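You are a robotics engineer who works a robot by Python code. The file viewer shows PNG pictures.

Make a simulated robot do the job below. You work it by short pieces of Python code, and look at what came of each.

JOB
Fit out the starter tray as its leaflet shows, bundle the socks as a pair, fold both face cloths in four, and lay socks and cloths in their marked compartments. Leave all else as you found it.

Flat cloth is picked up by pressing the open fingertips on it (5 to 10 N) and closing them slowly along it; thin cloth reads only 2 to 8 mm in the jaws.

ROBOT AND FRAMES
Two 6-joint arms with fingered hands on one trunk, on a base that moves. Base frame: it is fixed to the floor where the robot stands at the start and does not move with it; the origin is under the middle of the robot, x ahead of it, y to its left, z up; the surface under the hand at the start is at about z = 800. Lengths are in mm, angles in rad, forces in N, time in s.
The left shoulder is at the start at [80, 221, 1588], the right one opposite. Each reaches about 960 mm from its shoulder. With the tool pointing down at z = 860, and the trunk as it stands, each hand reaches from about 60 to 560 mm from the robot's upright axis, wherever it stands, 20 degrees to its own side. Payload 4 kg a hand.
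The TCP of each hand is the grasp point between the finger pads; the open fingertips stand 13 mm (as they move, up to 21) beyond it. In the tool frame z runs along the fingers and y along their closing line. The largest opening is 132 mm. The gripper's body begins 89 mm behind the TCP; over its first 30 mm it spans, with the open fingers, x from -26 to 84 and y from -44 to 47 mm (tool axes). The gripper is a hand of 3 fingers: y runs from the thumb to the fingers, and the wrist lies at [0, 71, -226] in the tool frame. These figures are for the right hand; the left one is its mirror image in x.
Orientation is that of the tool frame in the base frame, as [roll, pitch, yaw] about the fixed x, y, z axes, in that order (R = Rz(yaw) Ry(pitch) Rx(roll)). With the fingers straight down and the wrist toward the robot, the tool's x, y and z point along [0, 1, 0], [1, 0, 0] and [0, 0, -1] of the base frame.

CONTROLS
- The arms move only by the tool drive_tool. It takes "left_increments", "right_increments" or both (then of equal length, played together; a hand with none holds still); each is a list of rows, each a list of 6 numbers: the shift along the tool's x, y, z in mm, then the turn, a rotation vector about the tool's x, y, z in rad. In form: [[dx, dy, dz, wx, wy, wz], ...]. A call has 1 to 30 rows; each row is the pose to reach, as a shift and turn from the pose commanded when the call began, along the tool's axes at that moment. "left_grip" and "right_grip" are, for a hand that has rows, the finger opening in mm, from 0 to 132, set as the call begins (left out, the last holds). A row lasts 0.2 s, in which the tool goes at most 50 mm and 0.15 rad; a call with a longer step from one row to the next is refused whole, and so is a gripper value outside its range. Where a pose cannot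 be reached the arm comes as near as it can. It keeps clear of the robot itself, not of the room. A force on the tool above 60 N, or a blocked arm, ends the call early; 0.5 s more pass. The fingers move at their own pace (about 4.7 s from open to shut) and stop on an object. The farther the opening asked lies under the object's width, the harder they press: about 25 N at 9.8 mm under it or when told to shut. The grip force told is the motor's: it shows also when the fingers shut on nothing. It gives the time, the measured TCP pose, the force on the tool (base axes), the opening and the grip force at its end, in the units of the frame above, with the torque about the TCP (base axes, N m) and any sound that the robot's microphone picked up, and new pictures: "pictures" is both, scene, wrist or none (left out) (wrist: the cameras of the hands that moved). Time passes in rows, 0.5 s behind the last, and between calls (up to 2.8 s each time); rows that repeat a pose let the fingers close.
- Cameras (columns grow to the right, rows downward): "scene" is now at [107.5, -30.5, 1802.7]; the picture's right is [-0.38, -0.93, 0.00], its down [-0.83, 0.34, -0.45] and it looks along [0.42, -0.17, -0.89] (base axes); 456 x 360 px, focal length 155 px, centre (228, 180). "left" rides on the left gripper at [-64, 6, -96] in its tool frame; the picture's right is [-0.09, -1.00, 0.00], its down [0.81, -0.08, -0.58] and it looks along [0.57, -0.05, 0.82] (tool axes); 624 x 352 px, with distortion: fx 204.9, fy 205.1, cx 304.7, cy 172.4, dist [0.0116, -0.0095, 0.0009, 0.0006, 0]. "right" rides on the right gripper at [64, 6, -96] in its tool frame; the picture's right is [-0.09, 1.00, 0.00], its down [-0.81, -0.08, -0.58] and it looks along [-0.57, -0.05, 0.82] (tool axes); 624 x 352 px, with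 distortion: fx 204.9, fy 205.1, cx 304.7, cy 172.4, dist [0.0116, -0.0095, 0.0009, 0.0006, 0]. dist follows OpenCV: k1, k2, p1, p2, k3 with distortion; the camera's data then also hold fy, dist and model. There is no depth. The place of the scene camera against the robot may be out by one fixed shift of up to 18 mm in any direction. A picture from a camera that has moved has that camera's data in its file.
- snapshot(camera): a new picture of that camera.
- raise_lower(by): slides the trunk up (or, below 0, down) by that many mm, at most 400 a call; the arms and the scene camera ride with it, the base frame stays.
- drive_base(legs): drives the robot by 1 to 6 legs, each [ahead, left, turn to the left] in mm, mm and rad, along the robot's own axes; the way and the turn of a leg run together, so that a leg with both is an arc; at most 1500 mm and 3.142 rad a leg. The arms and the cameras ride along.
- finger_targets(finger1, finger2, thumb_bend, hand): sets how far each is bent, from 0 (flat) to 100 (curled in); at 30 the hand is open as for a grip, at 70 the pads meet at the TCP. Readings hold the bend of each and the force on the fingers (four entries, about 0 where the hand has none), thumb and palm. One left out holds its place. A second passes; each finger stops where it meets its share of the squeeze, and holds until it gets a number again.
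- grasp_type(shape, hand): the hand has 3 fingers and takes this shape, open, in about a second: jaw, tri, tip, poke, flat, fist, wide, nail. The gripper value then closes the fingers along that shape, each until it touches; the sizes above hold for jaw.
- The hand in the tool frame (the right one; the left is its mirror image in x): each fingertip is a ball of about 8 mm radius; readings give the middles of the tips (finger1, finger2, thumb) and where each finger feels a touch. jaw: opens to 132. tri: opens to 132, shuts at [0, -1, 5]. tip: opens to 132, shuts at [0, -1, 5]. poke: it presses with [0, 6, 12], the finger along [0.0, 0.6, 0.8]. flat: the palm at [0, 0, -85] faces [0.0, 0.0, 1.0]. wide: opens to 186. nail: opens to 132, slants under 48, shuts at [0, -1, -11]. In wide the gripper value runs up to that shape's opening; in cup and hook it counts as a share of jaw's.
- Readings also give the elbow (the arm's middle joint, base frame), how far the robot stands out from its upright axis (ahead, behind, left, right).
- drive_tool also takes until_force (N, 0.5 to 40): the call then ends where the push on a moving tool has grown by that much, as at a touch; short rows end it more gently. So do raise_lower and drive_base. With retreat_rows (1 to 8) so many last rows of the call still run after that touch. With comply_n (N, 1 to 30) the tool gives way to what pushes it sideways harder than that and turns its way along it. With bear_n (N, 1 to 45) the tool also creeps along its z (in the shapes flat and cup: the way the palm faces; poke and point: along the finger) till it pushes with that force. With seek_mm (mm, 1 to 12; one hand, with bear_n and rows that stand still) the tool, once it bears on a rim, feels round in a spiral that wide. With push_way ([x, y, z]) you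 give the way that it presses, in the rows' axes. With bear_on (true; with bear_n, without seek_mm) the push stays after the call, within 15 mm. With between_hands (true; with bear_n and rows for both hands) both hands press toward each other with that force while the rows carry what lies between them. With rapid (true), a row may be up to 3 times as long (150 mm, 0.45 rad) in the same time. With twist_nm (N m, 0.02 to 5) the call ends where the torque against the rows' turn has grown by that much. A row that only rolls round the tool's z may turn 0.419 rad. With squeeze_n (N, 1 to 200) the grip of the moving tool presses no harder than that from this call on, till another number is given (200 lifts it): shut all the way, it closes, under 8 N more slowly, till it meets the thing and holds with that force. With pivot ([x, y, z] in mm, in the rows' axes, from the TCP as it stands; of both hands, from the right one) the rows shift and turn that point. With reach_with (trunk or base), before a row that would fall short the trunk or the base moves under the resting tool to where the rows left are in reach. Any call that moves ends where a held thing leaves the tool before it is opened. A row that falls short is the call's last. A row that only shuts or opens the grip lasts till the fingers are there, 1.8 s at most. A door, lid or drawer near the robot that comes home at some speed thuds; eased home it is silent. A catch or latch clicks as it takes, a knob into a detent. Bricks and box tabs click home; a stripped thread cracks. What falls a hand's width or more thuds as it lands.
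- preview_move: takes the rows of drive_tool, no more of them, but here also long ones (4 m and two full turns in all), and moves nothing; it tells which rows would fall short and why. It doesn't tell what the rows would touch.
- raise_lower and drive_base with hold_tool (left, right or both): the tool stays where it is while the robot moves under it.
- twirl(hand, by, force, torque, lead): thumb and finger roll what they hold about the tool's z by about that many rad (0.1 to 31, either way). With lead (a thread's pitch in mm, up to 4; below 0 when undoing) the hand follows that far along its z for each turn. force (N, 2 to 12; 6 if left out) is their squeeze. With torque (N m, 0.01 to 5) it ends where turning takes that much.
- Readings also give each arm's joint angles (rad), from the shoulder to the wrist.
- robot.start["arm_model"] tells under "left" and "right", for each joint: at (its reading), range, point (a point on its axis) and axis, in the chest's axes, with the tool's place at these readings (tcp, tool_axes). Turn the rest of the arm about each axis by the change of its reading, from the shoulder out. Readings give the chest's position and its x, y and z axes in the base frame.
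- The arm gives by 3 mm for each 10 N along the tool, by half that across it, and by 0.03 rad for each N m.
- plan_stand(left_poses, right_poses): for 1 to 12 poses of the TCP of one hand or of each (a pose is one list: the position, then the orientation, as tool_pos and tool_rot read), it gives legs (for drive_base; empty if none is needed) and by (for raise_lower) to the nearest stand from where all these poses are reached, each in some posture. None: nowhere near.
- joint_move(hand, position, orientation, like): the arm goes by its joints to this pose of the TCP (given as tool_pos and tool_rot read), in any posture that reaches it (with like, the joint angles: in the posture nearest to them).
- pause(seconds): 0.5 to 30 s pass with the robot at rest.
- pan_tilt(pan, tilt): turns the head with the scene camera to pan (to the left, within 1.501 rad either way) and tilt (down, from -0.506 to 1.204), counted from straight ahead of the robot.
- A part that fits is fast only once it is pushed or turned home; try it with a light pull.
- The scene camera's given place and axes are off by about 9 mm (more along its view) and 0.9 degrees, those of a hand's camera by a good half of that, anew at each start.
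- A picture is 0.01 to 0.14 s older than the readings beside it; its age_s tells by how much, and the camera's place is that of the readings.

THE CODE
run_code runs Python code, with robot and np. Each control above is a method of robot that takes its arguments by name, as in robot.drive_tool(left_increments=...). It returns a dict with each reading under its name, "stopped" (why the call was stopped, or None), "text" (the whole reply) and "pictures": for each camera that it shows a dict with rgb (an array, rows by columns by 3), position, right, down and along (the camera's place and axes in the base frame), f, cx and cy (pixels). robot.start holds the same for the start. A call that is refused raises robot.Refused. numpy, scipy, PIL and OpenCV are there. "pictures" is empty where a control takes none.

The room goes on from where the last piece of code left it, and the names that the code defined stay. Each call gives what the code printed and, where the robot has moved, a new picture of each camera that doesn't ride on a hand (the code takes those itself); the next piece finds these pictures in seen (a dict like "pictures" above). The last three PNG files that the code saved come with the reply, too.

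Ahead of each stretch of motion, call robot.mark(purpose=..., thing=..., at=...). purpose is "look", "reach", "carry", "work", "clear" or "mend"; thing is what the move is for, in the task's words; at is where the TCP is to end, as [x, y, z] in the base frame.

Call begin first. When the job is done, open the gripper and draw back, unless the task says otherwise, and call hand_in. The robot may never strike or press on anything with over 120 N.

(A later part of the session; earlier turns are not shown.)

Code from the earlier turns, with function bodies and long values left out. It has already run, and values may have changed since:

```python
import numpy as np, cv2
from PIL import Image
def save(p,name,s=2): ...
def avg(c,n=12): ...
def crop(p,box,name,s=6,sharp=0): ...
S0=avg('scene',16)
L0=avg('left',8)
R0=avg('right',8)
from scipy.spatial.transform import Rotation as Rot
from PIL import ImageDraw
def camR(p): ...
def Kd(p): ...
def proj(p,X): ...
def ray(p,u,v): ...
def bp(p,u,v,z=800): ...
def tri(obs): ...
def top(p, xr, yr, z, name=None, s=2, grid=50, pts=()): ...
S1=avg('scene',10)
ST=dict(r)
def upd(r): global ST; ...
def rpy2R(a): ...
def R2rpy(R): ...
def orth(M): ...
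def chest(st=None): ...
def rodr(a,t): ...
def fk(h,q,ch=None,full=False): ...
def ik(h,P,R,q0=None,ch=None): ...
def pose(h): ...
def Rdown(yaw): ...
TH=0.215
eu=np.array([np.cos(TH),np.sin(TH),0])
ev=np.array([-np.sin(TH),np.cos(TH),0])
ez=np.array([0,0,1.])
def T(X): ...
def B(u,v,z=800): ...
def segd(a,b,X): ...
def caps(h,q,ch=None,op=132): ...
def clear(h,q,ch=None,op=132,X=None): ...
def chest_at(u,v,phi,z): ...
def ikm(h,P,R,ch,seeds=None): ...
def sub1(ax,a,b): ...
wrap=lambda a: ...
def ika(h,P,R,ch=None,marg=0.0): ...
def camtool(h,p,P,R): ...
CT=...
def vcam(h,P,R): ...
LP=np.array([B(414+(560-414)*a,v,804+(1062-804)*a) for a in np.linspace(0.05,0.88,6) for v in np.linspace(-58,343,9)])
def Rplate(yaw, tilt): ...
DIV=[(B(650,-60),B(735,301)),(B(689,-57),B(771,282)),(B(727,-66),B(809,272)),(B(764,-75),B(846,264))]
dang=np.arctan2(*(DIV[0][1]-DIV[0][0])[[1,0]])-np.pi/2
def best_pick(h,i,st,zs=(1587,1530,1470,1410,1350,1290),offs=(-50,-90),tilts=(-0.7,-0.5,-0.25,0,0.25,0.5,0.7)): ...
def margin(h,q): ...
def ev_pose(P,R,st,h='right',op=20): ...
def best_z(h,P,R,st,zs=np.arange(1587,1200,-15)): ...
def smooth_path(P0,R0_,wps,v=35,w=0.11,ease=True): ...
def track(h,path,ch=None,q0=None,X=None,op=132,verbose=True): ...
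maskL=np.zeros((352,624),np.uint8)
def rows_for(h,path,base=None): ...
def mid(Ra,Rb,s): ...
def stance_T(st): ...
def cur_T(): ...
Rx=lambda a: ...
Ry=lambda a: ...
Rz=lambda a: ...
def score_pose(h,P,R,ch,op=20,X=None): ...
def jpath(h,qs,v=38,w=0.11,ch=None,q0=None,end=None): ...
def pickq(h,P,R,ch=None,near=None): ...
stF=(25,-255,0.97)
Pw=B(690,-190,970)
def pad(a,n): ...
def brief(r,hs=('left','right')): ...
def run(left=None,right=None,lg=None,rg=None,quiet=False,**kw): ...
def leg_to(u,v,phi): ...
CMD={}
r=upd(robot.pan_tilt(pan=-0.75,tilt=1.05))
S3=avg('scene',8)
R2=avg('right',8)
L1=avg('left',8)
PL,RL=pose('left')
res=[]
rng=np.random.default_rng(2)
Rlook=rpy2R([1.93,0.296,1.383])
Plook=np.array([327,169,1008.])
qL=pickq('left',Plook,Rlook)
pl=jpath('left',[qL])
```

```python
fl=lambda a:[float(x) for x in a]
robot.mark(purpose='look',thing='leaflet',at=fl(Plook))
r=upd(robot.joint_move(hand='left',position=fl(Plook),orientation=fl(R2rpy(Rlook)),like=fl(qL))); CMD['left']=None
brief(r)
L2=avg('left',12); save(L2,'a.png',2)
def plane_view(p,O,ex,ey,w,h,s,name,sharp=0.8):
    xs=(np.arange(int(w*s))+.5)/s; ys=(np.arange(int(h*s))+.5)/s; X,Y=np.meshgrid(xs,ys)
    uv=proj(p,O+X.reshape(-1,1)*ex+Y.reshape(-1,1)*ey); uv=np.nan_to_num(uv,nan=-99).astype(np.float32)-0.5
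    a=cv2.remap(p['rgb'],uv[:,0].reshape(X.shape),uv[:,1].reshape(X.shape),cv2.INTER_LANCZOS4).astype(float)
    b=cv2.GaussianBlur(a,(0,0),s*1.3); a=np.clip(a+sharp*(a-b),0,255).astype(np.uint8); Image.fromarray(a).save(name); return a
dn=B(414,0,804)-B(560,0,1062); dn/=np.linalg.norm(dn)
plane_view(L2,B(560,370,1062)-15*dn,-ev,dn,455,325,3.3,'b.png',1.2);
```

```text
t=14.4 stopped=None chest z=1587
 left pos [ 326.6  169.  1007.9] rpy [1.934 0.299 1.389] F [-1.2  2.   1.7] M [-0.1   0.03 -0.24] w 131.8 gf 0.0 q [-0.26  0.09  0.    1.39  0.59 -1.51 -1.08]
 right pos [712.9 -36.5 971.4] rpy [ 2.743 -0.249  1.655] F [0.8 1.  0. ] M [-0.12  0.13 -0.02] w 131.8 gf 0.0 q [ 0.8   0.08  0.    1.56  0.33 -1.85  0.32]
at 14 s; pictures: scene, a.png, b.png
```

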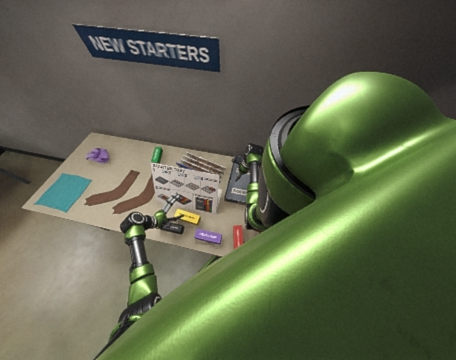

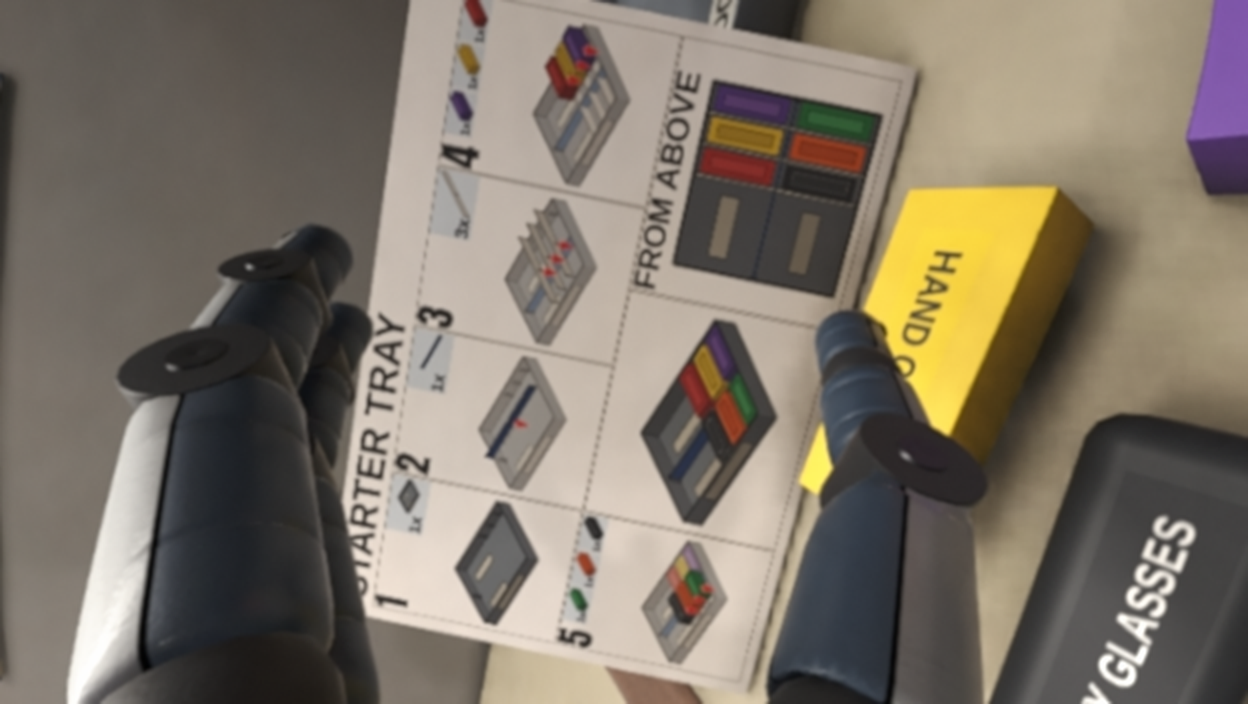

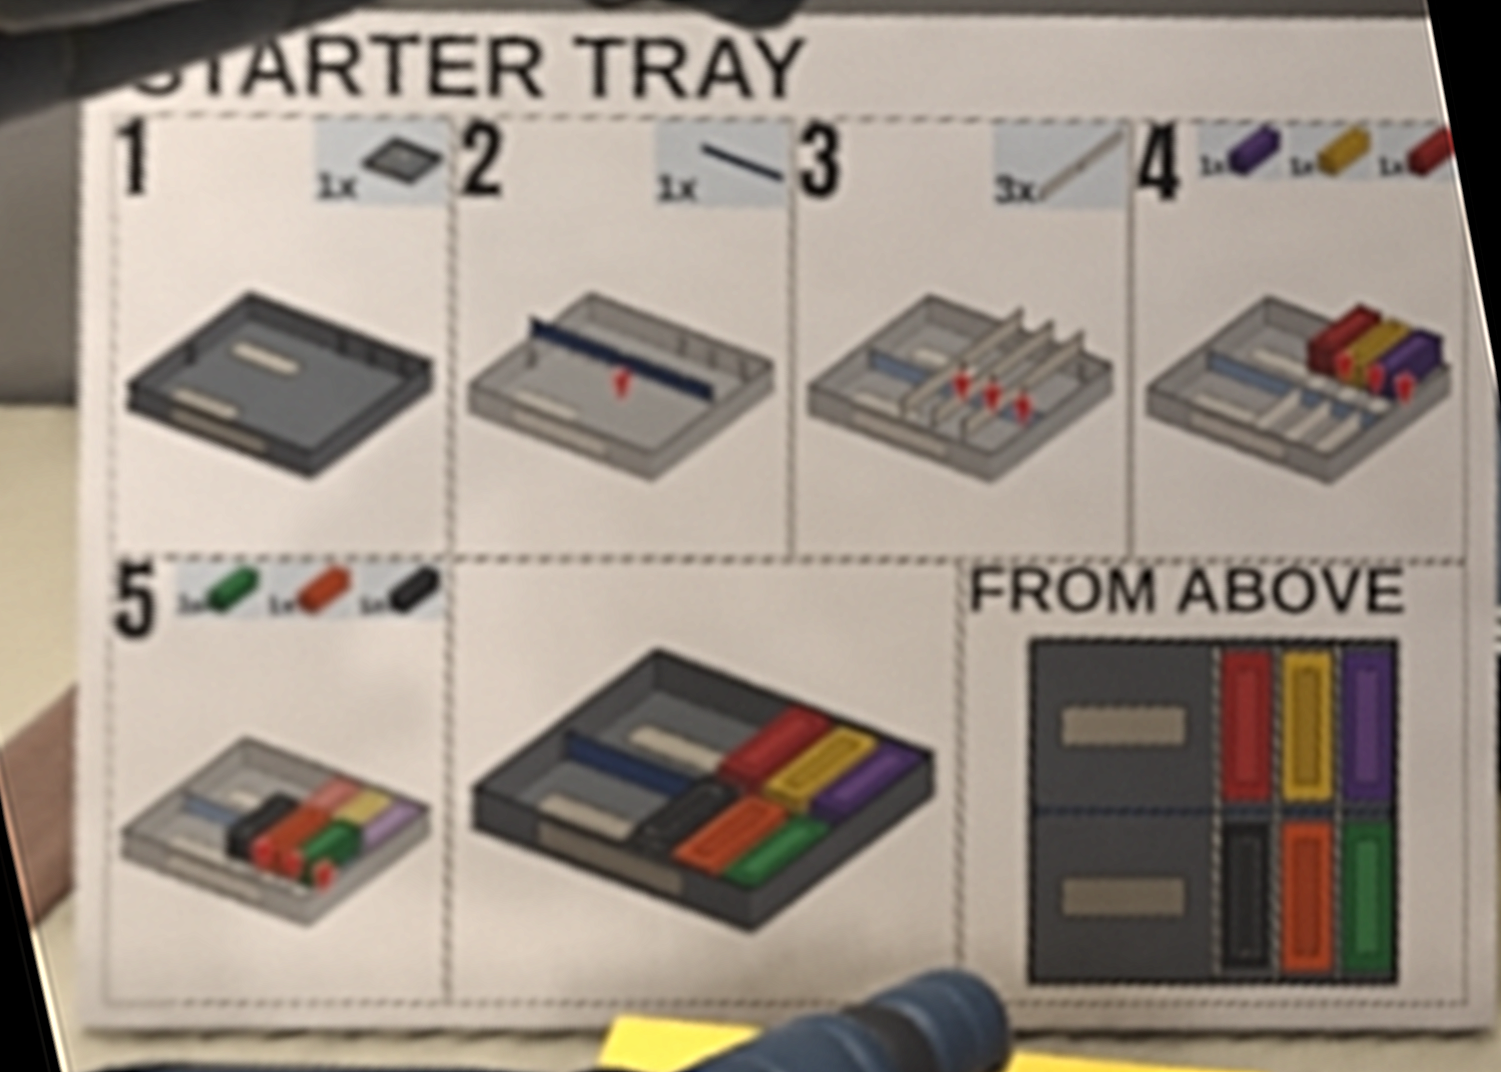

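```python
S4=avg('scene',12)
def topT(p,ur,vr,z,name=None,s=2,grid=50,pts=(),gamma=1.0,lines=()):
    # table axes: picture up = +u, left = +v
    H=int((ur[1]-ur[0])*s); W=int((vr[1]-vr[0])*s)
    us=ur[1]-(np.arange(H)+.5)/s; vs=vr[1]-(np.arange(W)+.5)/s
    V,U=np.meshgrid(vs,us); X=U.reshape(-1,1)*eu+V.reshape(-1,1)*ev+z*ez
    uv=np.nan_to_num(proj(p,X),nan=-99).astype(np.float32)-0.5
    im=cv2.remap(p['rgb'],uv[:,0].reshape(H,W),uv[:,1].reshape(H,W),cv2.INTER_CUBIC); raw=im.copy()
    if name:
        im=(255*(im/255.)**gamma).astype(np.uint8)
        I=Image.fromarray(im); D=ImageDraw.Draw(I,'RGBA')
        if grid:
            for x in np.arange(np.ceil(ur[0]/grid)*grid,ur[1],grid):
                r=(ur[1]-x)*s; D.line([(0,r),(W,r)],fill=(0,255,255,60)); D.text((2,r-11),'%d'%x,fill=(255,255,0))
            for y in np.arange(np.ceil(vr[0]/grid)*grid,vr[1],grid):
                c=(vr[1]-y)*s; D.line([(c,0),(c,H)],fill=(0,255,255,60)); D.text((c+2,2),'%d'%y,fill=(255,255,0))
        for q in pts:
            c=(vr[1]-q[1])*s; r=(ur[1]-q[0])*s; D.ellipse([c-3,r-3,c+3,r+3],outline=(255,0,0))
        for a,b in lines: D.line([((vr[1]-a[1])*s,(ur[1]-a[0])*s),((vr[1]-b[1])*s,(ur[1]-b[0])*s)],fill=(255,0,0,160))
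        I.save(name)
    return raw
topT(S4,(130,950),(-200,1300),800,'a.png',1.05,100)
topT(R2,(490,920),(-530,-30),860,'b.png',2.8,50,gamma=0.8)
crop(R2,(180,0,450,352),'c.png',4,0.6)
# leaflet pose from its printed corners
obj=np.array([[0,0,0],[0,1,0],[1,1,0]])
for n,(a,b) in dict(BR=(917,68),BL=(750,690),TopA=(410,2),TopB=(369,300),Lft=(371,620)).items():
    d=ray(L2,a/2,b/2); print(n,[T(L2['position']+d*t).round() for t in ([(z-L2['position'][2])/d[2] for z in(801,805)] if n[0]=='B' else [(u-L2['position']@eu)/(d@eu) for u in(540,560,580)])])
print(T(tri([(S4,152,162.5),(S0,103,222)])[0]),T(tri([(S4,220,174.5),(S0,180.5,177.8),(S1,260,172)])[0]))
d=ray(L0,463,97.5); print([T(L0['position']+d*(z-L0['position'][2])/d[2]).round() for z in(1040,1060,1080)])
```

```text
BR [array([416., -85., 801.]), array([414., -83., 805.])]
BL [array([414., 344., 801.]), array([412., 340., 805.])]
TopA [array([ 540.,  -51., 1070.]), array([ 560.,  -60., 1070.]), array([ 580.,  -70., 1070.])]
TopB [array([ 540.,  116., 1071.]), array([ 560.,  119., 1071.]), array([ 580.,  121., 1072.])]
Lft [array([ 540.,  338., 1045.]), array([ 560.,  356., 1044.]), array([ 580.,  374., 1043.])]
[ 555.399  344.711 1064.236] [ 571.196  -61.885 1046.703]
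[array([ 547.,  -73., 1040.]), array([ 561.,  -80., 1060.]), array([ 576.,  -87., 1080.])]
at 14 s; pictures: a.png, b.png, c.png
```

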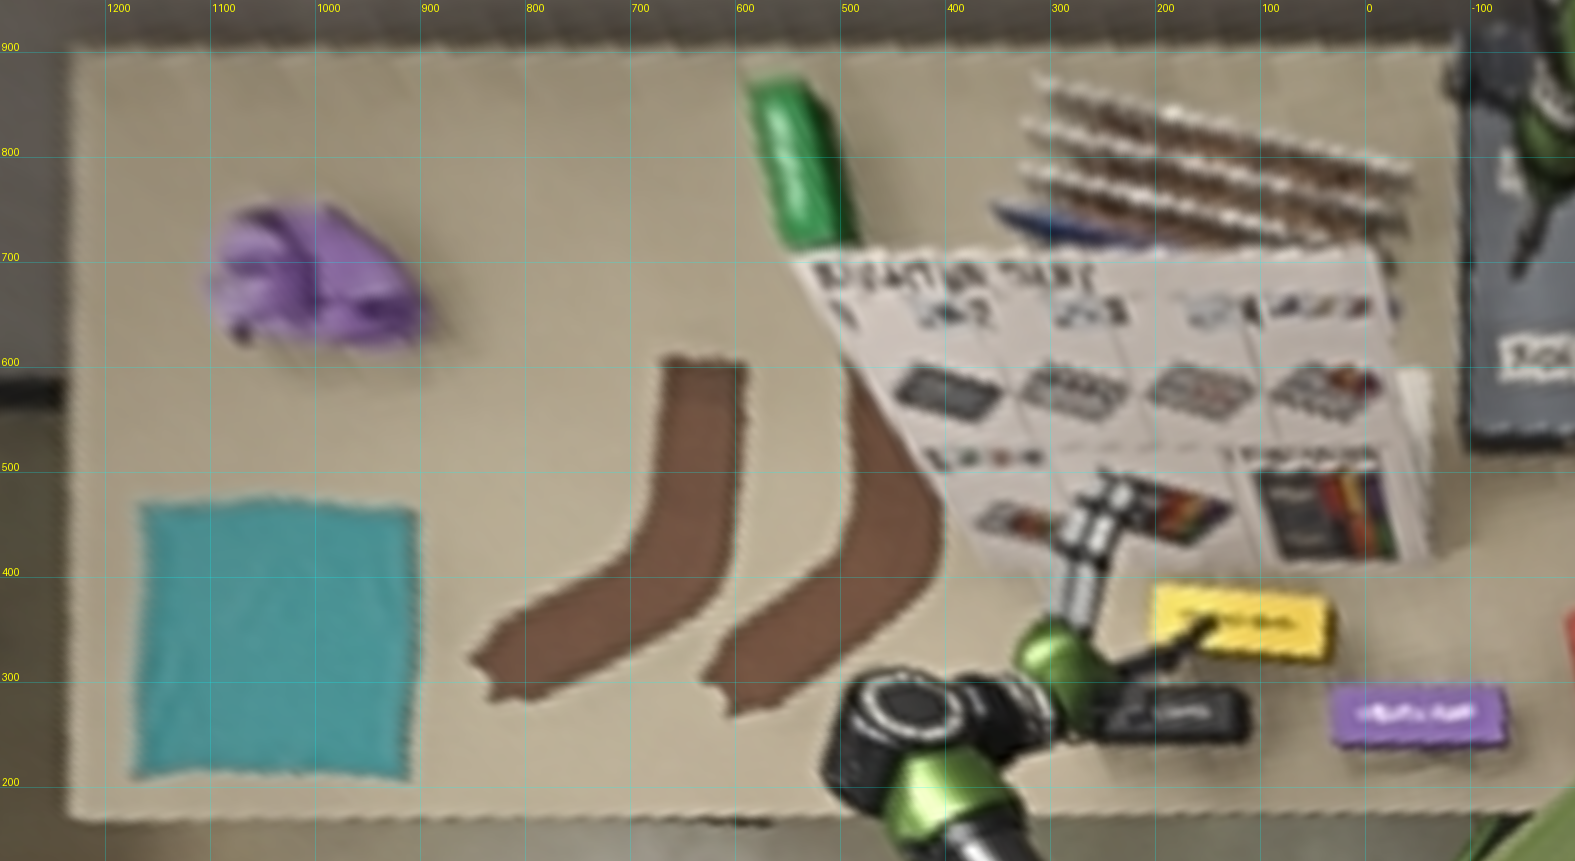

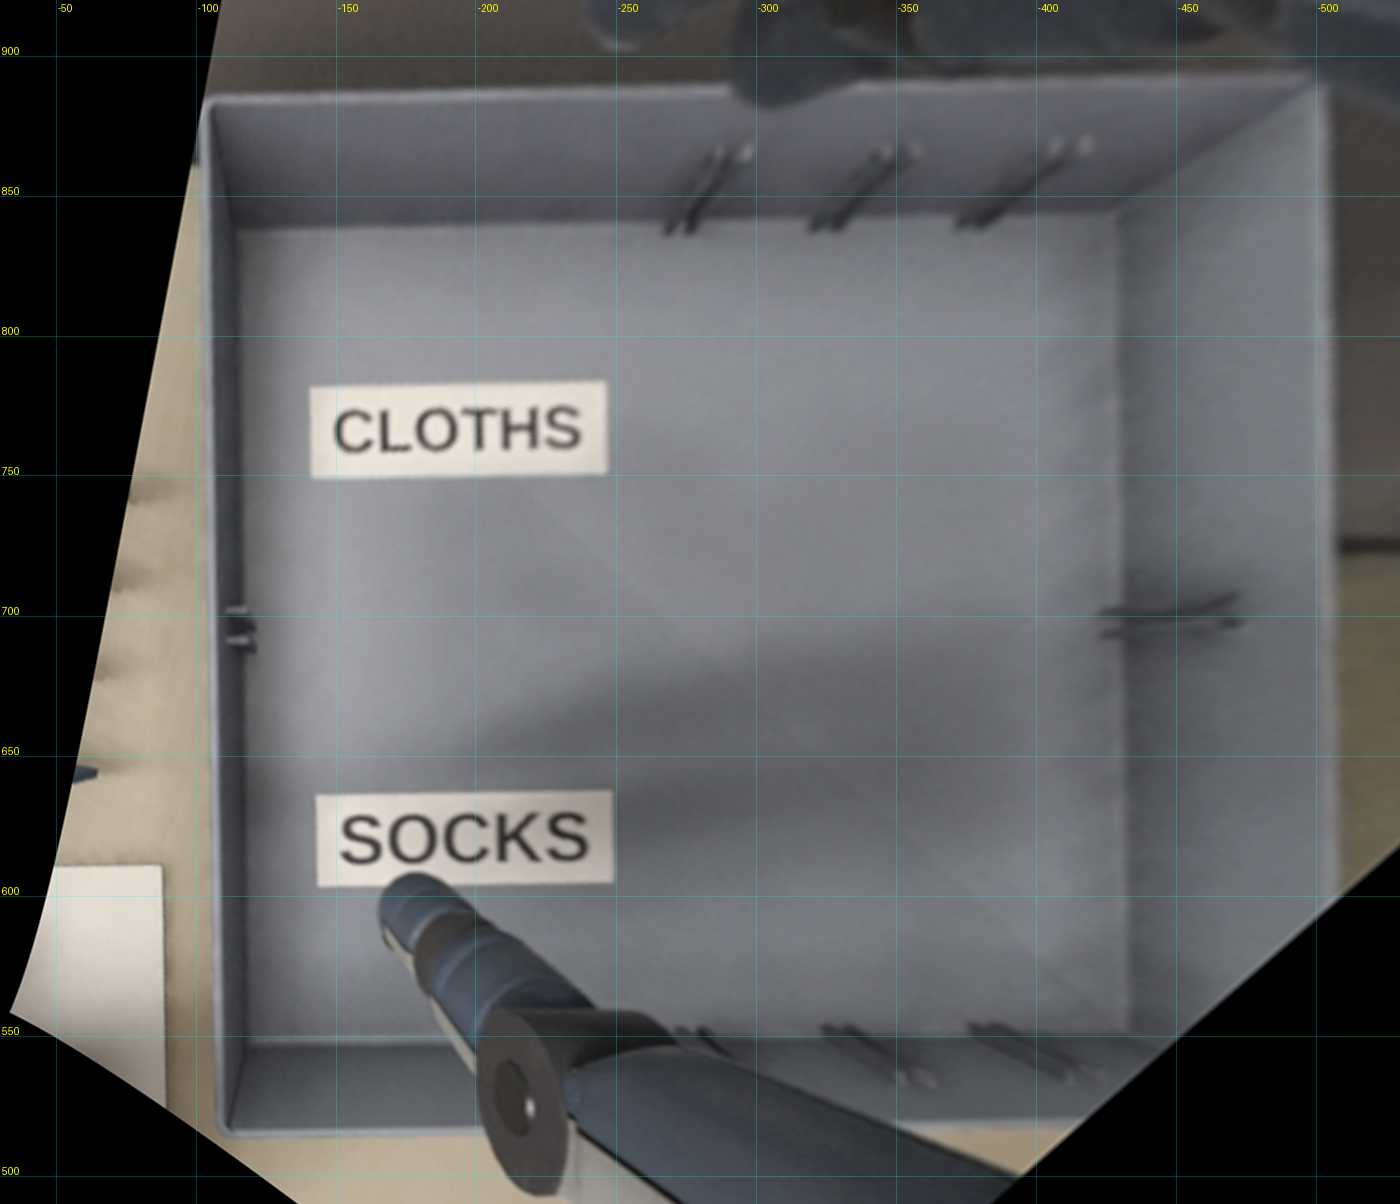

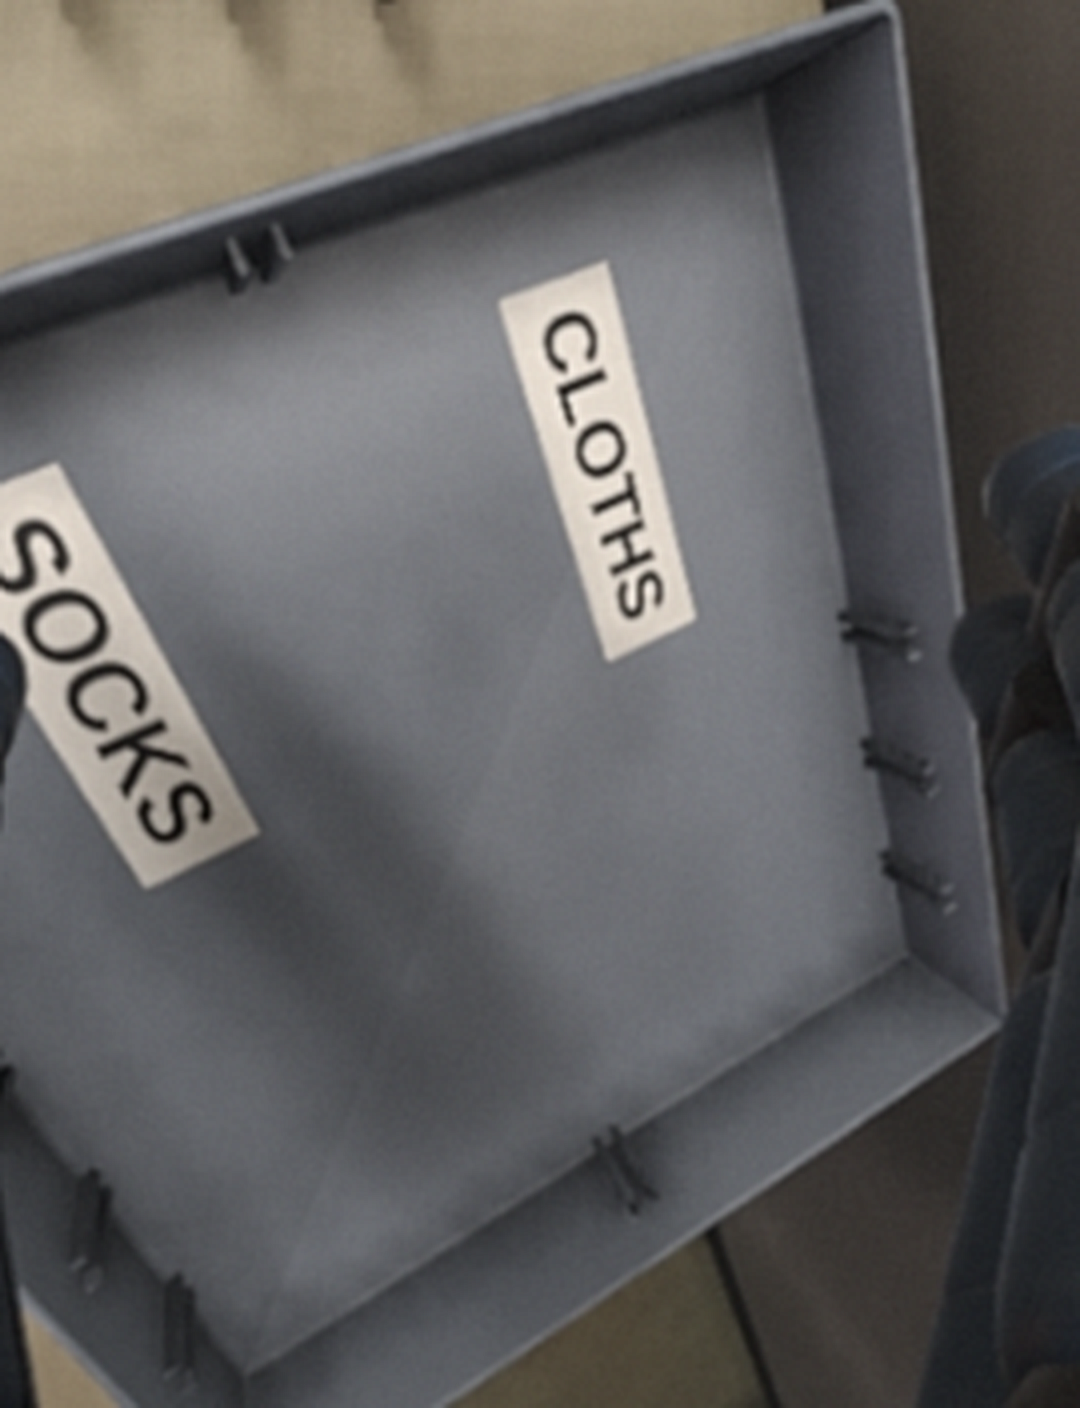

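```python
LEAF=np.array([B(414+(562-414)*a,v,802+(1070-802)*a) for a in np.linspace(0,1,14) for v in np.linspace(-85,347,28)])
def ch_z(z):
    c,R=chest(); c=c.copy(); c[2]=z; return c,R
def zscan(h,P,R,zs=np.arange(1587,1190,-10),op=20):
    o=[]
    for z in zs:
        ch=ch_z(z); q=pickq(h,P,R,ch)
        if q is not None: o.append('%d:c%d e%.2f w%.2f'%(z,clear(h,q,ch,op).min(),q[3],q[5]+2.007))
    return o
a,b=DIV[0]; d=(b-a)/np.linalg.norm(b-a); P=(a+b)/2-90*d; P[2]=838
for t in (0.2,0.3,0.4,0.5):
    print(t,'pick',zscan('right',P,Rplate(dang,t))[:9]); print('   place',zscan('right',B(700,-393,828),Rplate(TH+0.012,t)))
print(R2['position'],T(R2['position']))
```

```text
0.2 pick ['1507:c24 e0.42 w0.45', '1497:c13 e0.55 w0.38', '1487:c5 e0.64 w0.33', '1477:c0 e0.71 w0.29', '1467:c-5 e0.78 w0.26', '1457:c-9 e0.83 w0.22', '1447:c-12 e0.88 w0.19', '1437:c-14 e0.93 w0.16', '1427:c-15 e0.97 w0.13']
   place ['1527:c262 e0.40 w0.24', '1517:c255 e0.54 w0.15', '1507:c250 e0.64 w0.09', '1497:c247 e0.72 w0.04']
0.3 pick ['1517:c25 e0.46 w0.48', '1507:c16 e0.58 w0.42', '1497:c10 e0.67 w0.37', '1487:c5 e0.74 w0.33', '1477:c2 e0.80 w0.30', '1467:c0 e0.86 w0.27', '1457:c-2 e0.91 w0.24', '1447:c-2 e0.95 w0.21', '1437:c-3 e1.00 w0.18']
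   place ['1517:c275 e0.35 w0.22', '1507:c267 e0.52 w0.13', '1497:c262 e0.62 w0.06', '1487:c258 e0.70 w0.01']
0.4 pick ['1527:c31 e0.44 w0.52', '1517:c24 e0.57 w0.47', '1507:c19 e0.66 w0.42', '1497:c16 e0.73 w0.38', '1487:c13 e0.80 w0.35', '1477:c12 e0.86 w0.32', '1467:c11 e0.91 w0.29', '1457:c11 e0.96 w0.26', '1447:c11 e1.00 w0.23']
   place ['1497:c280 e0.45 w0.12', '1487:c273 e0.57 w0.05']
0.5 pick ['1537:c44 e0.29 w0.61', '1527:c34 e0.50 w0.52', '1517:c30 e0.61 w0.47', '1507:c27 e0.70 w0.43', '1497:c25 e0.77 w0.40', '1487:c25 e0.83 w0.37', '1477:c24 e0.89 w0.34', '1467:c25 e0.94 w0.31', '1457:c25 e0.99 w0.28']
   place ['1477:c286 e0.48 w0.05']
[ 678.2    0.4 1075.3] [ 662.671 -144.301 1075.3  ]
at 14 s; pictures: none, as the robot has not moved
```

```python
for off in (-150,):
  P=(a+b)/2+off*d; P[2]=838
  for t in (0.0,0.1,0.2,0.3):
    print(off,t,'pick',zscan('right',P,Rplate(dang,t))[:7]); print('   place',zscan('right',B(700,-303+off,828),Rplate(TH+0.012,t)))
for i in (1,2,3):
    a2,b2=DIV[i]; d2=(b2-a2)/np.linalg.norm(b2-a2); P=(a2+b2)/2-90*d2; P[2]=836
    for t in (0.55,0.7):
        print(i,t,'pick',zscan('right',P,Rplate(dang,t),np.arange(1560,1190,-25))); print('   place',zscan('right',B(610,[-303,-366,-429][i-1],828),Rplate(TH-np.pi/2,t),np.arange(1560,1190,-50)))
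```

```text
-150 0.0 pick ['1527:c38 e0.37 w0.40', '1517:c25 e0.52 w0.32', '1507:c17 e0.62 w0.26', '1497:c11 e0.70 w0.21', '1487:c5 e0.77 w0.17', '1477:c1 e0.82 w0.13', '1467:c-1 e0.88 w0.10']
   place ['1527:c271 e0.41 w0.26', '1517:c264 e0.55 w0.18', '1507:c259 e0.64 w0.12', '1497:c256 e0.72 w0.07', '1487:c252 e0.79 w0.03']
-150 0.1 pick ['1537:c38 e0.48 w0.40', '1527:c30 e0.59 w0.34', '1517:c24 e0.68 w0.29', '1507:c20 e0.75 w0.25', '1497:c16 e0.81 w0.21', '1487:c13 e0.87 w0.17', '1477:c11 e0.92 w0.14']
   place ['1517:c282 e0.44 w0.22', '1507:c275 e0.56 w0.14', '1497:c270 e0.65 w0.09', '1487:c266 e0.73 w0.04']
-150 0.2 pick ['1557:c57 e0.33 w0.52', '1547:c46 e0.51 w0.43', '1537:c40 e0.62 w0.38', '1527:c36 e0.70 w0.33', '1517:c32 e0.77 w0.29', '1507:c29 e0.84 w0.25', '1497:c27 e0.89 w0.22']
   place ['1507:c295 e0.40 w0.20', '1497:c287 e0.54 w0.12', '1487:c281 e0.63 w0.06', '1477:c276 e0.71 w0.01']
-150 0.3 pick ['1557:c57 e0.49 w0.48', '1547:c52 e0.61 w0.42', '1537:c48 e0.70 w0.38', '1527:c45 e0.77 w0.34', '1517:c43 e0.83 w0.30', '1507:c42 e0.89 w0.27', '1497:c41 e0.95 w0.23']
   place ['1497:c316 e0.24 w0.24', '1487:c300 e0.48 w0.11', '1477:c293 e0.58 w0.04']
1 0.55 pick ['1485:c43 e0.58 w0.43', '1460:c39 e0.77 w0.33', '1435:c40 e0.91 w0.26', '1410:c43 e1.02 w0.20', '1385:c46 e1.11 w0.14', '1360:c49 e1.20 w0.09', '1335:c52 e1.27 w0.04']
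   place ['1560:c179 e1.41 w0.92', '1510:c179 e1.62 w0.83', '1460:c179 e1.80 w0.74', '1410:c179 e1.96 w0.65', '1360:c179 e2.11 w0.55', '1310:c179 e2.24 w0.44', '1260:c179 e2.36 w0.33', '1210:c179 e2.46 w0.21']
1 0.7 pick ['1485:c56 e0.56 w0.45', '1460:c56 e0.76 w0.36', '1435:c59 e0.91 w0.30', '1410:c61 e1.03 w0.24', '1385:c64 e1.12 w0.19', '1360:c66 e1.21 w0.14', '1335:c69 e1.29 w0.10', '1310:c70 e1.35 w0.06', '1285:c71 e1.41 w0.02']
   place ['1560:c177 e1.38 w1.00', '1510:c177 e1.59 w0.93', '1460:c177 e1.78 w0.85', '1410:c177 e1.95 w0.77', '1360:c177 e2.10 w0.68', '1310:c177 e2.24 w0.58', '1260:c177 e2.37 w0.48', '1210:c177 e2.48 w0.36']
2 0.55 pick ['1460:c64 e0.38 w0.43', '1435:c53 e0.65 w0.31', '1410:c52 e0.81 w0.23', '1385:c54 e0.92 w0.17', '1360:c56 e1.02 w0.11', '1335:c58 e1.10 w0.06', '1310:c61 e1.17 w0.01']
   place ['1560:c241 e1.37 w0.75', '1510:c241 e1.58 w0.65', '1460:c241 e1.76 w0.56', '1410:c241 e1.92 w0.47', '1360:c241 e2.06 w0.37', '1310:c241 e2.19 w0.27', '1260:c236 e2.30 w0.17', '1210:c224 e2.40 w0.07']
2 0.7 pick ['1460:c73 e0.36 w0.45', '1435:c67 e0.65 w0.33', '1410:c70 e0.81 w0.26', '1385:c71 e0.94 w0.20', '1360:c73 e1.04 w0.15', '1335:c75 e1.12 w0.10', '1310:c77 e1.20 w0.06', '1285:c80 e1.26 w0.02']
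   place ['1560:c239 e1.33 w0.80', '1510:c239 e1.55 w0.72', '1460:c239 e1.74 w0.64', '1410:c239 e1.90 w0.56', '1360:c239 e2.06 w0.47', '1310:c239 e2.19 w0.38', '1260:c238 e2.32 w0.29', '1210:c227 e2.42 w0.19']
3 0.55 pick ['1410:c67 e0.44 w0.33', '1385:c61 e0.65 w0.23', '1360:c62 e0.79 w0.15', '1335:c65 e0.89 w0.09', '1310:c69 e0.98 w0.04']
   place ['1560:c300 e1.28 w0.61', '1510:c294 e1.50 w0.51', '1460:c284 e1.68 w0.41', '1410:c274 e1.84 w0.32', '1360:c264 e1.98 w0.22', '1310:c250 e2.11 w0.13', '1260:c234 e2.22 w0.04']
3 0.7 pick ['1410:c77 e0.46 w0.34', '1385:c76 e0.67 w0.25', '1360:c79 e0.81 w0.18', '1335:c82 e0.92 w0.12', '1310:c84 e1.01 w0.08', '1285:c87 e1.08 w0.03']
   place ['1560:c299 e1.24 w0.65', '1510:c296 e1.47 w0.56', '1460:c285 e1.66 w0.47', '1410:c274 e1.83 w0.39', '1360:c263 e1.98 w0.30', '1310:c250 e2.11 w0.22', '1260:c234 e2.23 w0.13', '1210:c223 e2.33 w0.05']
at 14 s; pictures: none, as the robot has not moved
```

```python
TB=0.25
Pg=(a+b)/2-150*d; Pg[2]=838; Rg=Rplate(dang,TB)
Ppre=Pg+[0,0,52]; q=pickq('right',Ppre,Rg); print(Ppre,q)
PR,RR=pose('right')
qm=pickq('right',0.5*(PR+Ppre)+[0,0,8],mid(RR,Rg,0.5)); print(qm)
pr=jpath('right',[qm,q],v=30); w=track('right',pr,op=40); print(np.array([p for p,_ in pr]).round())
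print([round(clear('right',x,None,40).min()) for x in w['qs']])
o,Rb=cur_T()
Ppark=o+Rb@np.array([370,250,1080.]); Rpark=Rb@Rdown(-np.pi/2)
qp=pickq('left',Ppark,Rpark); print(Ppark,T(Ppark),qp)
pl=jpath('left',[qp]); track('left',pl); print(np.array([p for p,_ in pl]).round())
n=max(len(pl),len(pr))
print(robot.preview_move(left_increments=rows_for('left',pad(pl,n)),right_increments=rows_for('right',pad(pr,n)))['text'])
```

```text
[648.411 115.489 890.   ] [ 0.53   0.493  0.     0.682  0.58  -1.643  0.48 ]
[ 0.649  0.228  0.     1.265  0.451 -1.821  0.475]
right 8 rows {'clear': 48.26, 'marg': 0.16, 'jump': 0.16} end q [ 0.53  0.49  0.    0.68  0.58 -1.64  0.48]
[[706. -25. 968.]
 [697.   1. 957.]
 [686.  26. 945.]
 [676.  51. 933.]
 [666.  75. 921.]
 [656.  98. 907.]
 [650. 112. 895.]
 [648. 115. 890.]]
[82, 72, 57, 49, 48, 54, 60, 62]
[ -16.947  194.245 1080.   ] [  24.885  193.388 1080.   ] [-0.135 -0.204  0.     2.16  -0.754 -1.947 -1.731]
left 14 rows {'clear': 142.02, 'marg': 0.06, 'jump': 0.11} end q [-0.13 -0.2   0.    2.16 -0.75 -1.95 -1.73]
[[ 315.  166. 1007.]
 [ 297.  167. 1002.]
 [ 277.  169.  998.]
 [ 255.  172.  995.]
 [ 232.  176.  993.]
 [ 207.  181.  994.]
 [ 180.  186.  997.]
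 [ 152.  191. 1002.]
 [ 122.  196. 1010.]
 [  92.  199. 1021.]
 [  60.  201. 1035.]
 [  27.  200. 1052.]
 [  -4.  197. 1071.]
 [ -17.  194. 1080.]]
every row is in reach
left fingertips at the last pose, as now bent (base frame): [[47.0, 156.0, 1074.0], [56.0, 178.0, 1074.0], [-86.0, 225.0, 1074.0]]
right fingertips at the last pose, as now bent (base frame): [[723.0, 127.0, 888.0], [723.0, 103.0, 882.0], [574.0, 117.0, 886.0]]
at 14 s; pictures: scene
```

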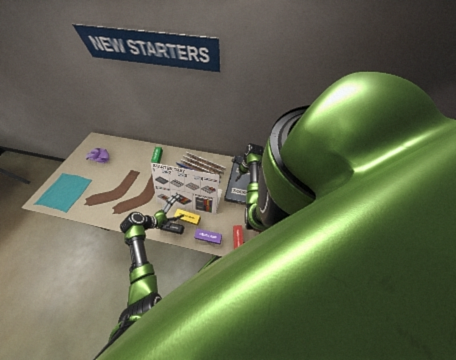

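```python
Ppark=o+Rb@np.array([370,250,1020.]); qp=pickq('left',Ppark,Rpark); pl=jpath('left',[qp])
pr=jpath('right',[qm],v=9)
robot.mark(purpose='reach',thing='blue divider',at=fl(Ppre))
r=run(left=pl,right=pr,rg=24)
R3=avg('right',8); save(R3,'a.png',2); print(ST['right_fingertips'])
```

```text
t=18.1 stopped=None chest z=1587
 left pos [ -16.8  195.3 1018.9] rpy [ 3.138 -0.002  1.176] F [0.2 0.2 0.2] M [-0.01  0.04  0.01] w 131.8 gf 0.0 q [-0.13 -0.24  0.    2.02 -0.71 -1.8  -1.61]
 right pos [680.4  39.5 938.6] rpy [ 2.941 -0.252  1.602] F [ 0.7 -0.2  0.2] M [0.04 0.11 0.  ] w 23.8 gf 0.1 q [ 0.65  0.22  0.    1.28  0.45 -1.83  0.48]
 >> left joints allow a turn about the tool's z of: [1.222, -0.349] | right joints allow a turn about the tool's z of: [2.443, -3.491]
[[12.1, 19.7, 5.0], [-12.5, 19.8, 5.4], [0.4, -20.8, 3.4]]
at 18 s; pictures: scene, a.png
```

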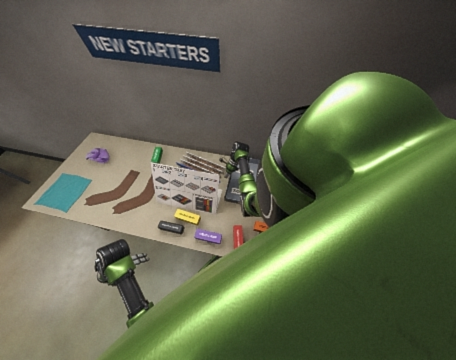

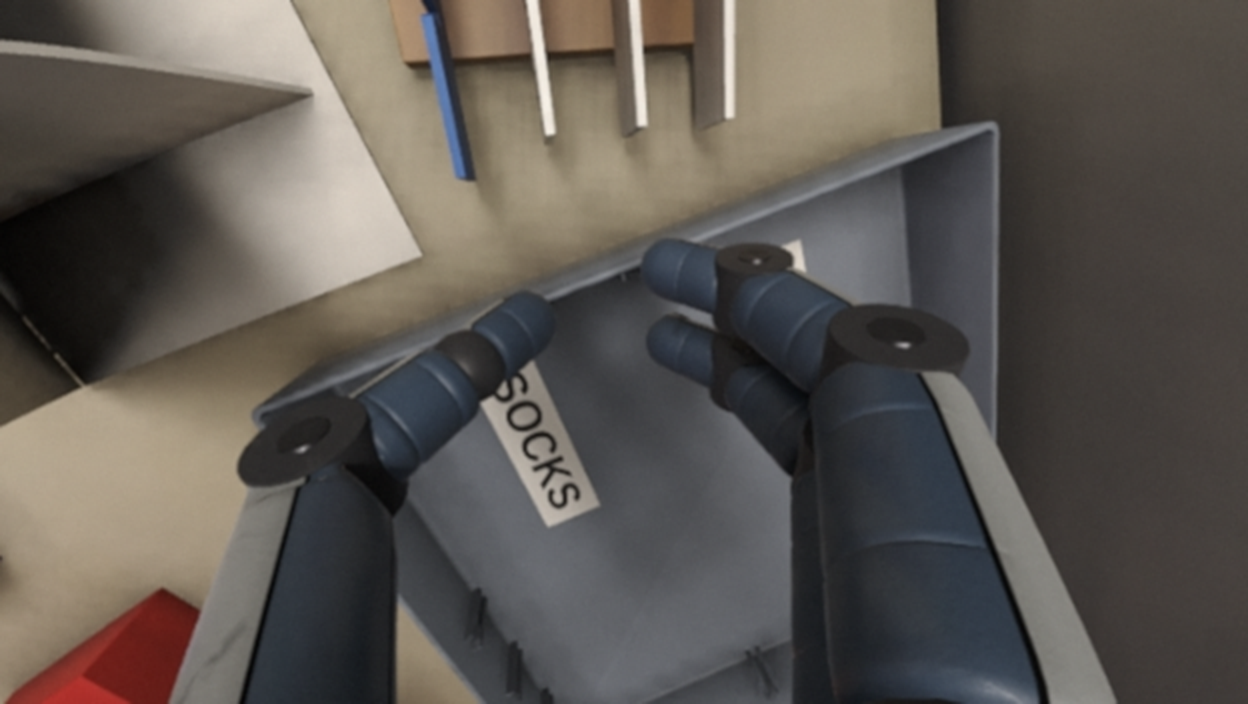

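```python
def toolcam(h):
    c,M=CT[h]; p={k:R0[k] for k in('f','fy','cx','cy','dist')}; p.update(position=c,right=M[:,0],down=M[:,1],along=M[:,2]); return p
tc=toolcam('right')
def overlay(p,name,box,s=6,pts=(),circ=(),lines=(),gamma=1.0,sharp=0.5):
    im=Image.fromarray((255*(p['rgb']/255.)**gamma).astype(np.uint8)).crop(box); im=im.resize((im.width*s,im.height*s),Image.LANCZOS)
    A=np.array(im).astype(float); Bb=cv2.GaussianBlur(A,(0,0),s*0.9); im=Image.fromarray(np.clip(A+sharp*(A-Bb),0,255).astype(np.uint8))
    D=ImageDraw.Draw(im,'RGBA'); f=lambda q:((q[0]-box[0])*s,(q[1]-box[1])*s)
    for q in pts:
        if np.isfinite(q).all(): x,y=f(q); D.line([x-5,y,x+5,y],fill=(255,0,0)); D.line([x,y-5,x,y+5],fill=(255,0,0))
    for q,r_ in circ: x,y=f(q); D.ellipse([x-r_*s,y-r_*s,x+r_*s,y+r_*s],outline=(255,255,0))
    for l in lines:
        l=[f(q) for q in l if np.isfinite(q).all()]
        if len(l)>1: D.line(l,fill=(255,0,0,170))
    for x in range(int(np.ceil(box[0]/10)*10),box[2],10): D.line([(x-box[0])*s,0,(x-box[0])*s,6],fill=(0,255,255)); (x%20==0) and D.text(((x-box[0])*s+2,6),str(x),fill=(0,255,255))
    for y in range(int(np.ceil(box[1]/10)*10),box[3],10): D.line([0,(y-box[1])*s,6,(y-box[1])*s],fill=(0,255,255)); (y%20==0) and D.text((8,(y-box[1])*s),str(y),fill=(0,255,255))
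    im.save(name)
tips=np.array(ST['right_fingertips']); uv=proj(tc,tips); dist=(tips-tc['position'])@tc['along']
overlay(R3,'a.png',(200,100,420,220),6,uv,[(q,8*205/d_) for q,d_ in zip(uv,dist)],gamma=0.7)
overlay(R3,'b.png',(180,0,400,110),6)
overlay(R2,'c.png',(120,0,300,70),7)
def bpx(p,u,v,x):
    r=ray(p,u,v); return p['position']+r*(x-p['position'][0])/r[0]
print('finger knuckles',bpx(tc,378,130,20),bpx(tc,450,171,21),'thumb',bpx(tc,235,182,0),bpx(tc,151,221,9))
```

```text
finger knuckles [20.    38.596 -1.533] [ 21.     50.846 -40.038] thumb [  0.    -37.378  -8.351] [  9.    -58.404 -41.867]
at 18 s; pictures: a.png, b.png, c.png
```

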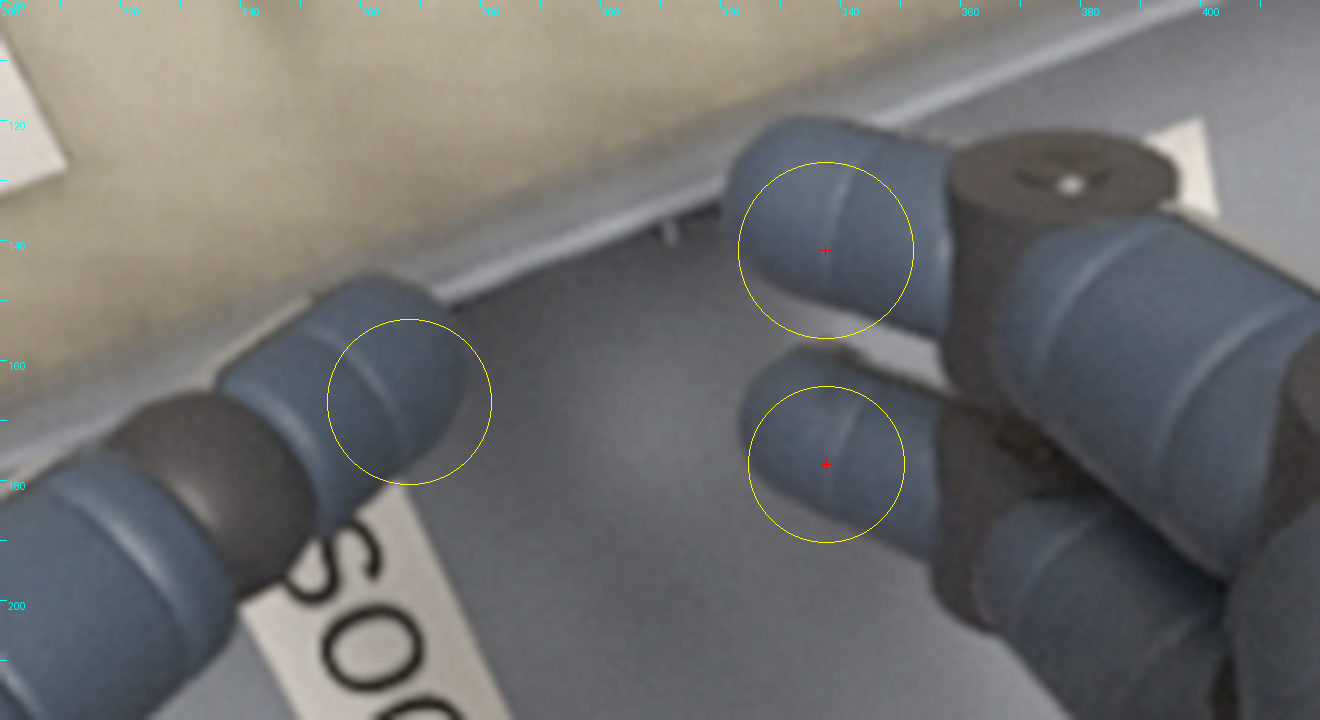

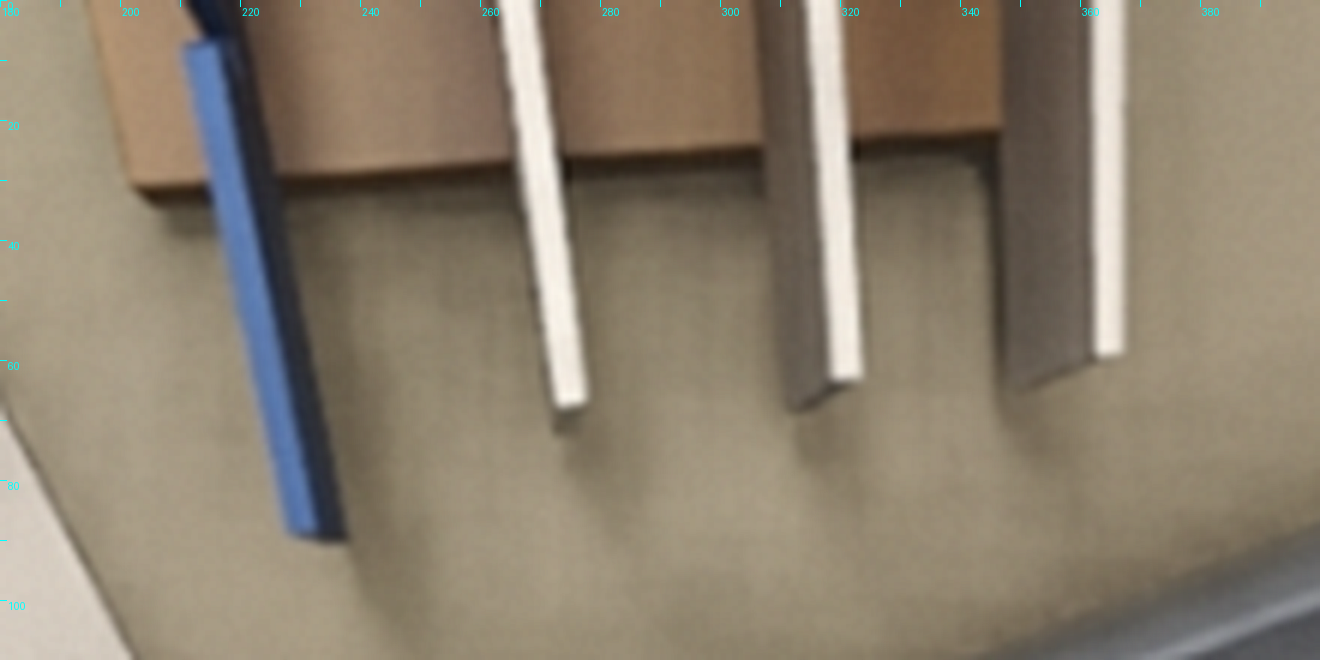

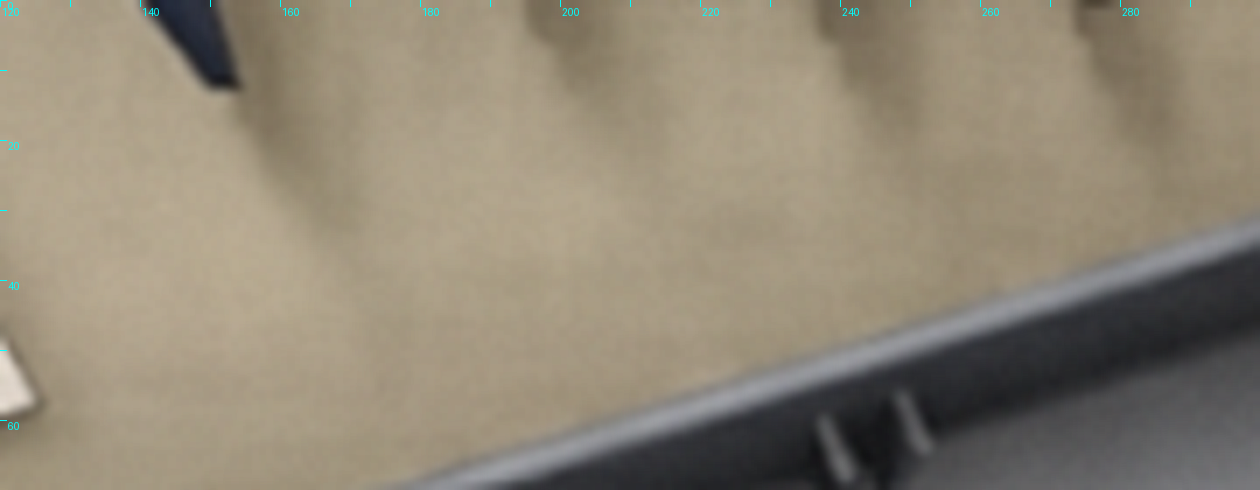

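```python
VIEWS={}
def grab(h,name,n=8):
    p=avg(h,n); P,R=pose(h); p['tcp']=P; p['R']=R; p['tips']=np.array(ST[h+'_fingertips']); p['h']=h; VIEWS[name]=p; return p
q=pickq('right',Ppre,Rg); pr=jpath('right',[q],v=25)
r=run(right=pr,rg=14)
R4=grab('right','R4'); save(R4,'a.png',2); print(R4['tips'])
```

```text
t=19.9 stopped=None chest z=1587
 right pos [648.7 114.4 889.6] rpy [ 3.138 -0.251  1.551] F [ 0.5 -0.1 -0.1] M [ 0.03  0.08 -0.02] w 14.8 gf 0.1 q [ 0.53  0.46  0.    0.74  0.58 -1.66  0.49]
 >> right joints allow a turn about the tool's z of: [2.269, -3.665]
[[ 12.   15.5   5.4]
 [-11.7  15.    5.6]
 [  0.3 -16.    3.6]]
at 20 s; pictures: scene, a.png
```

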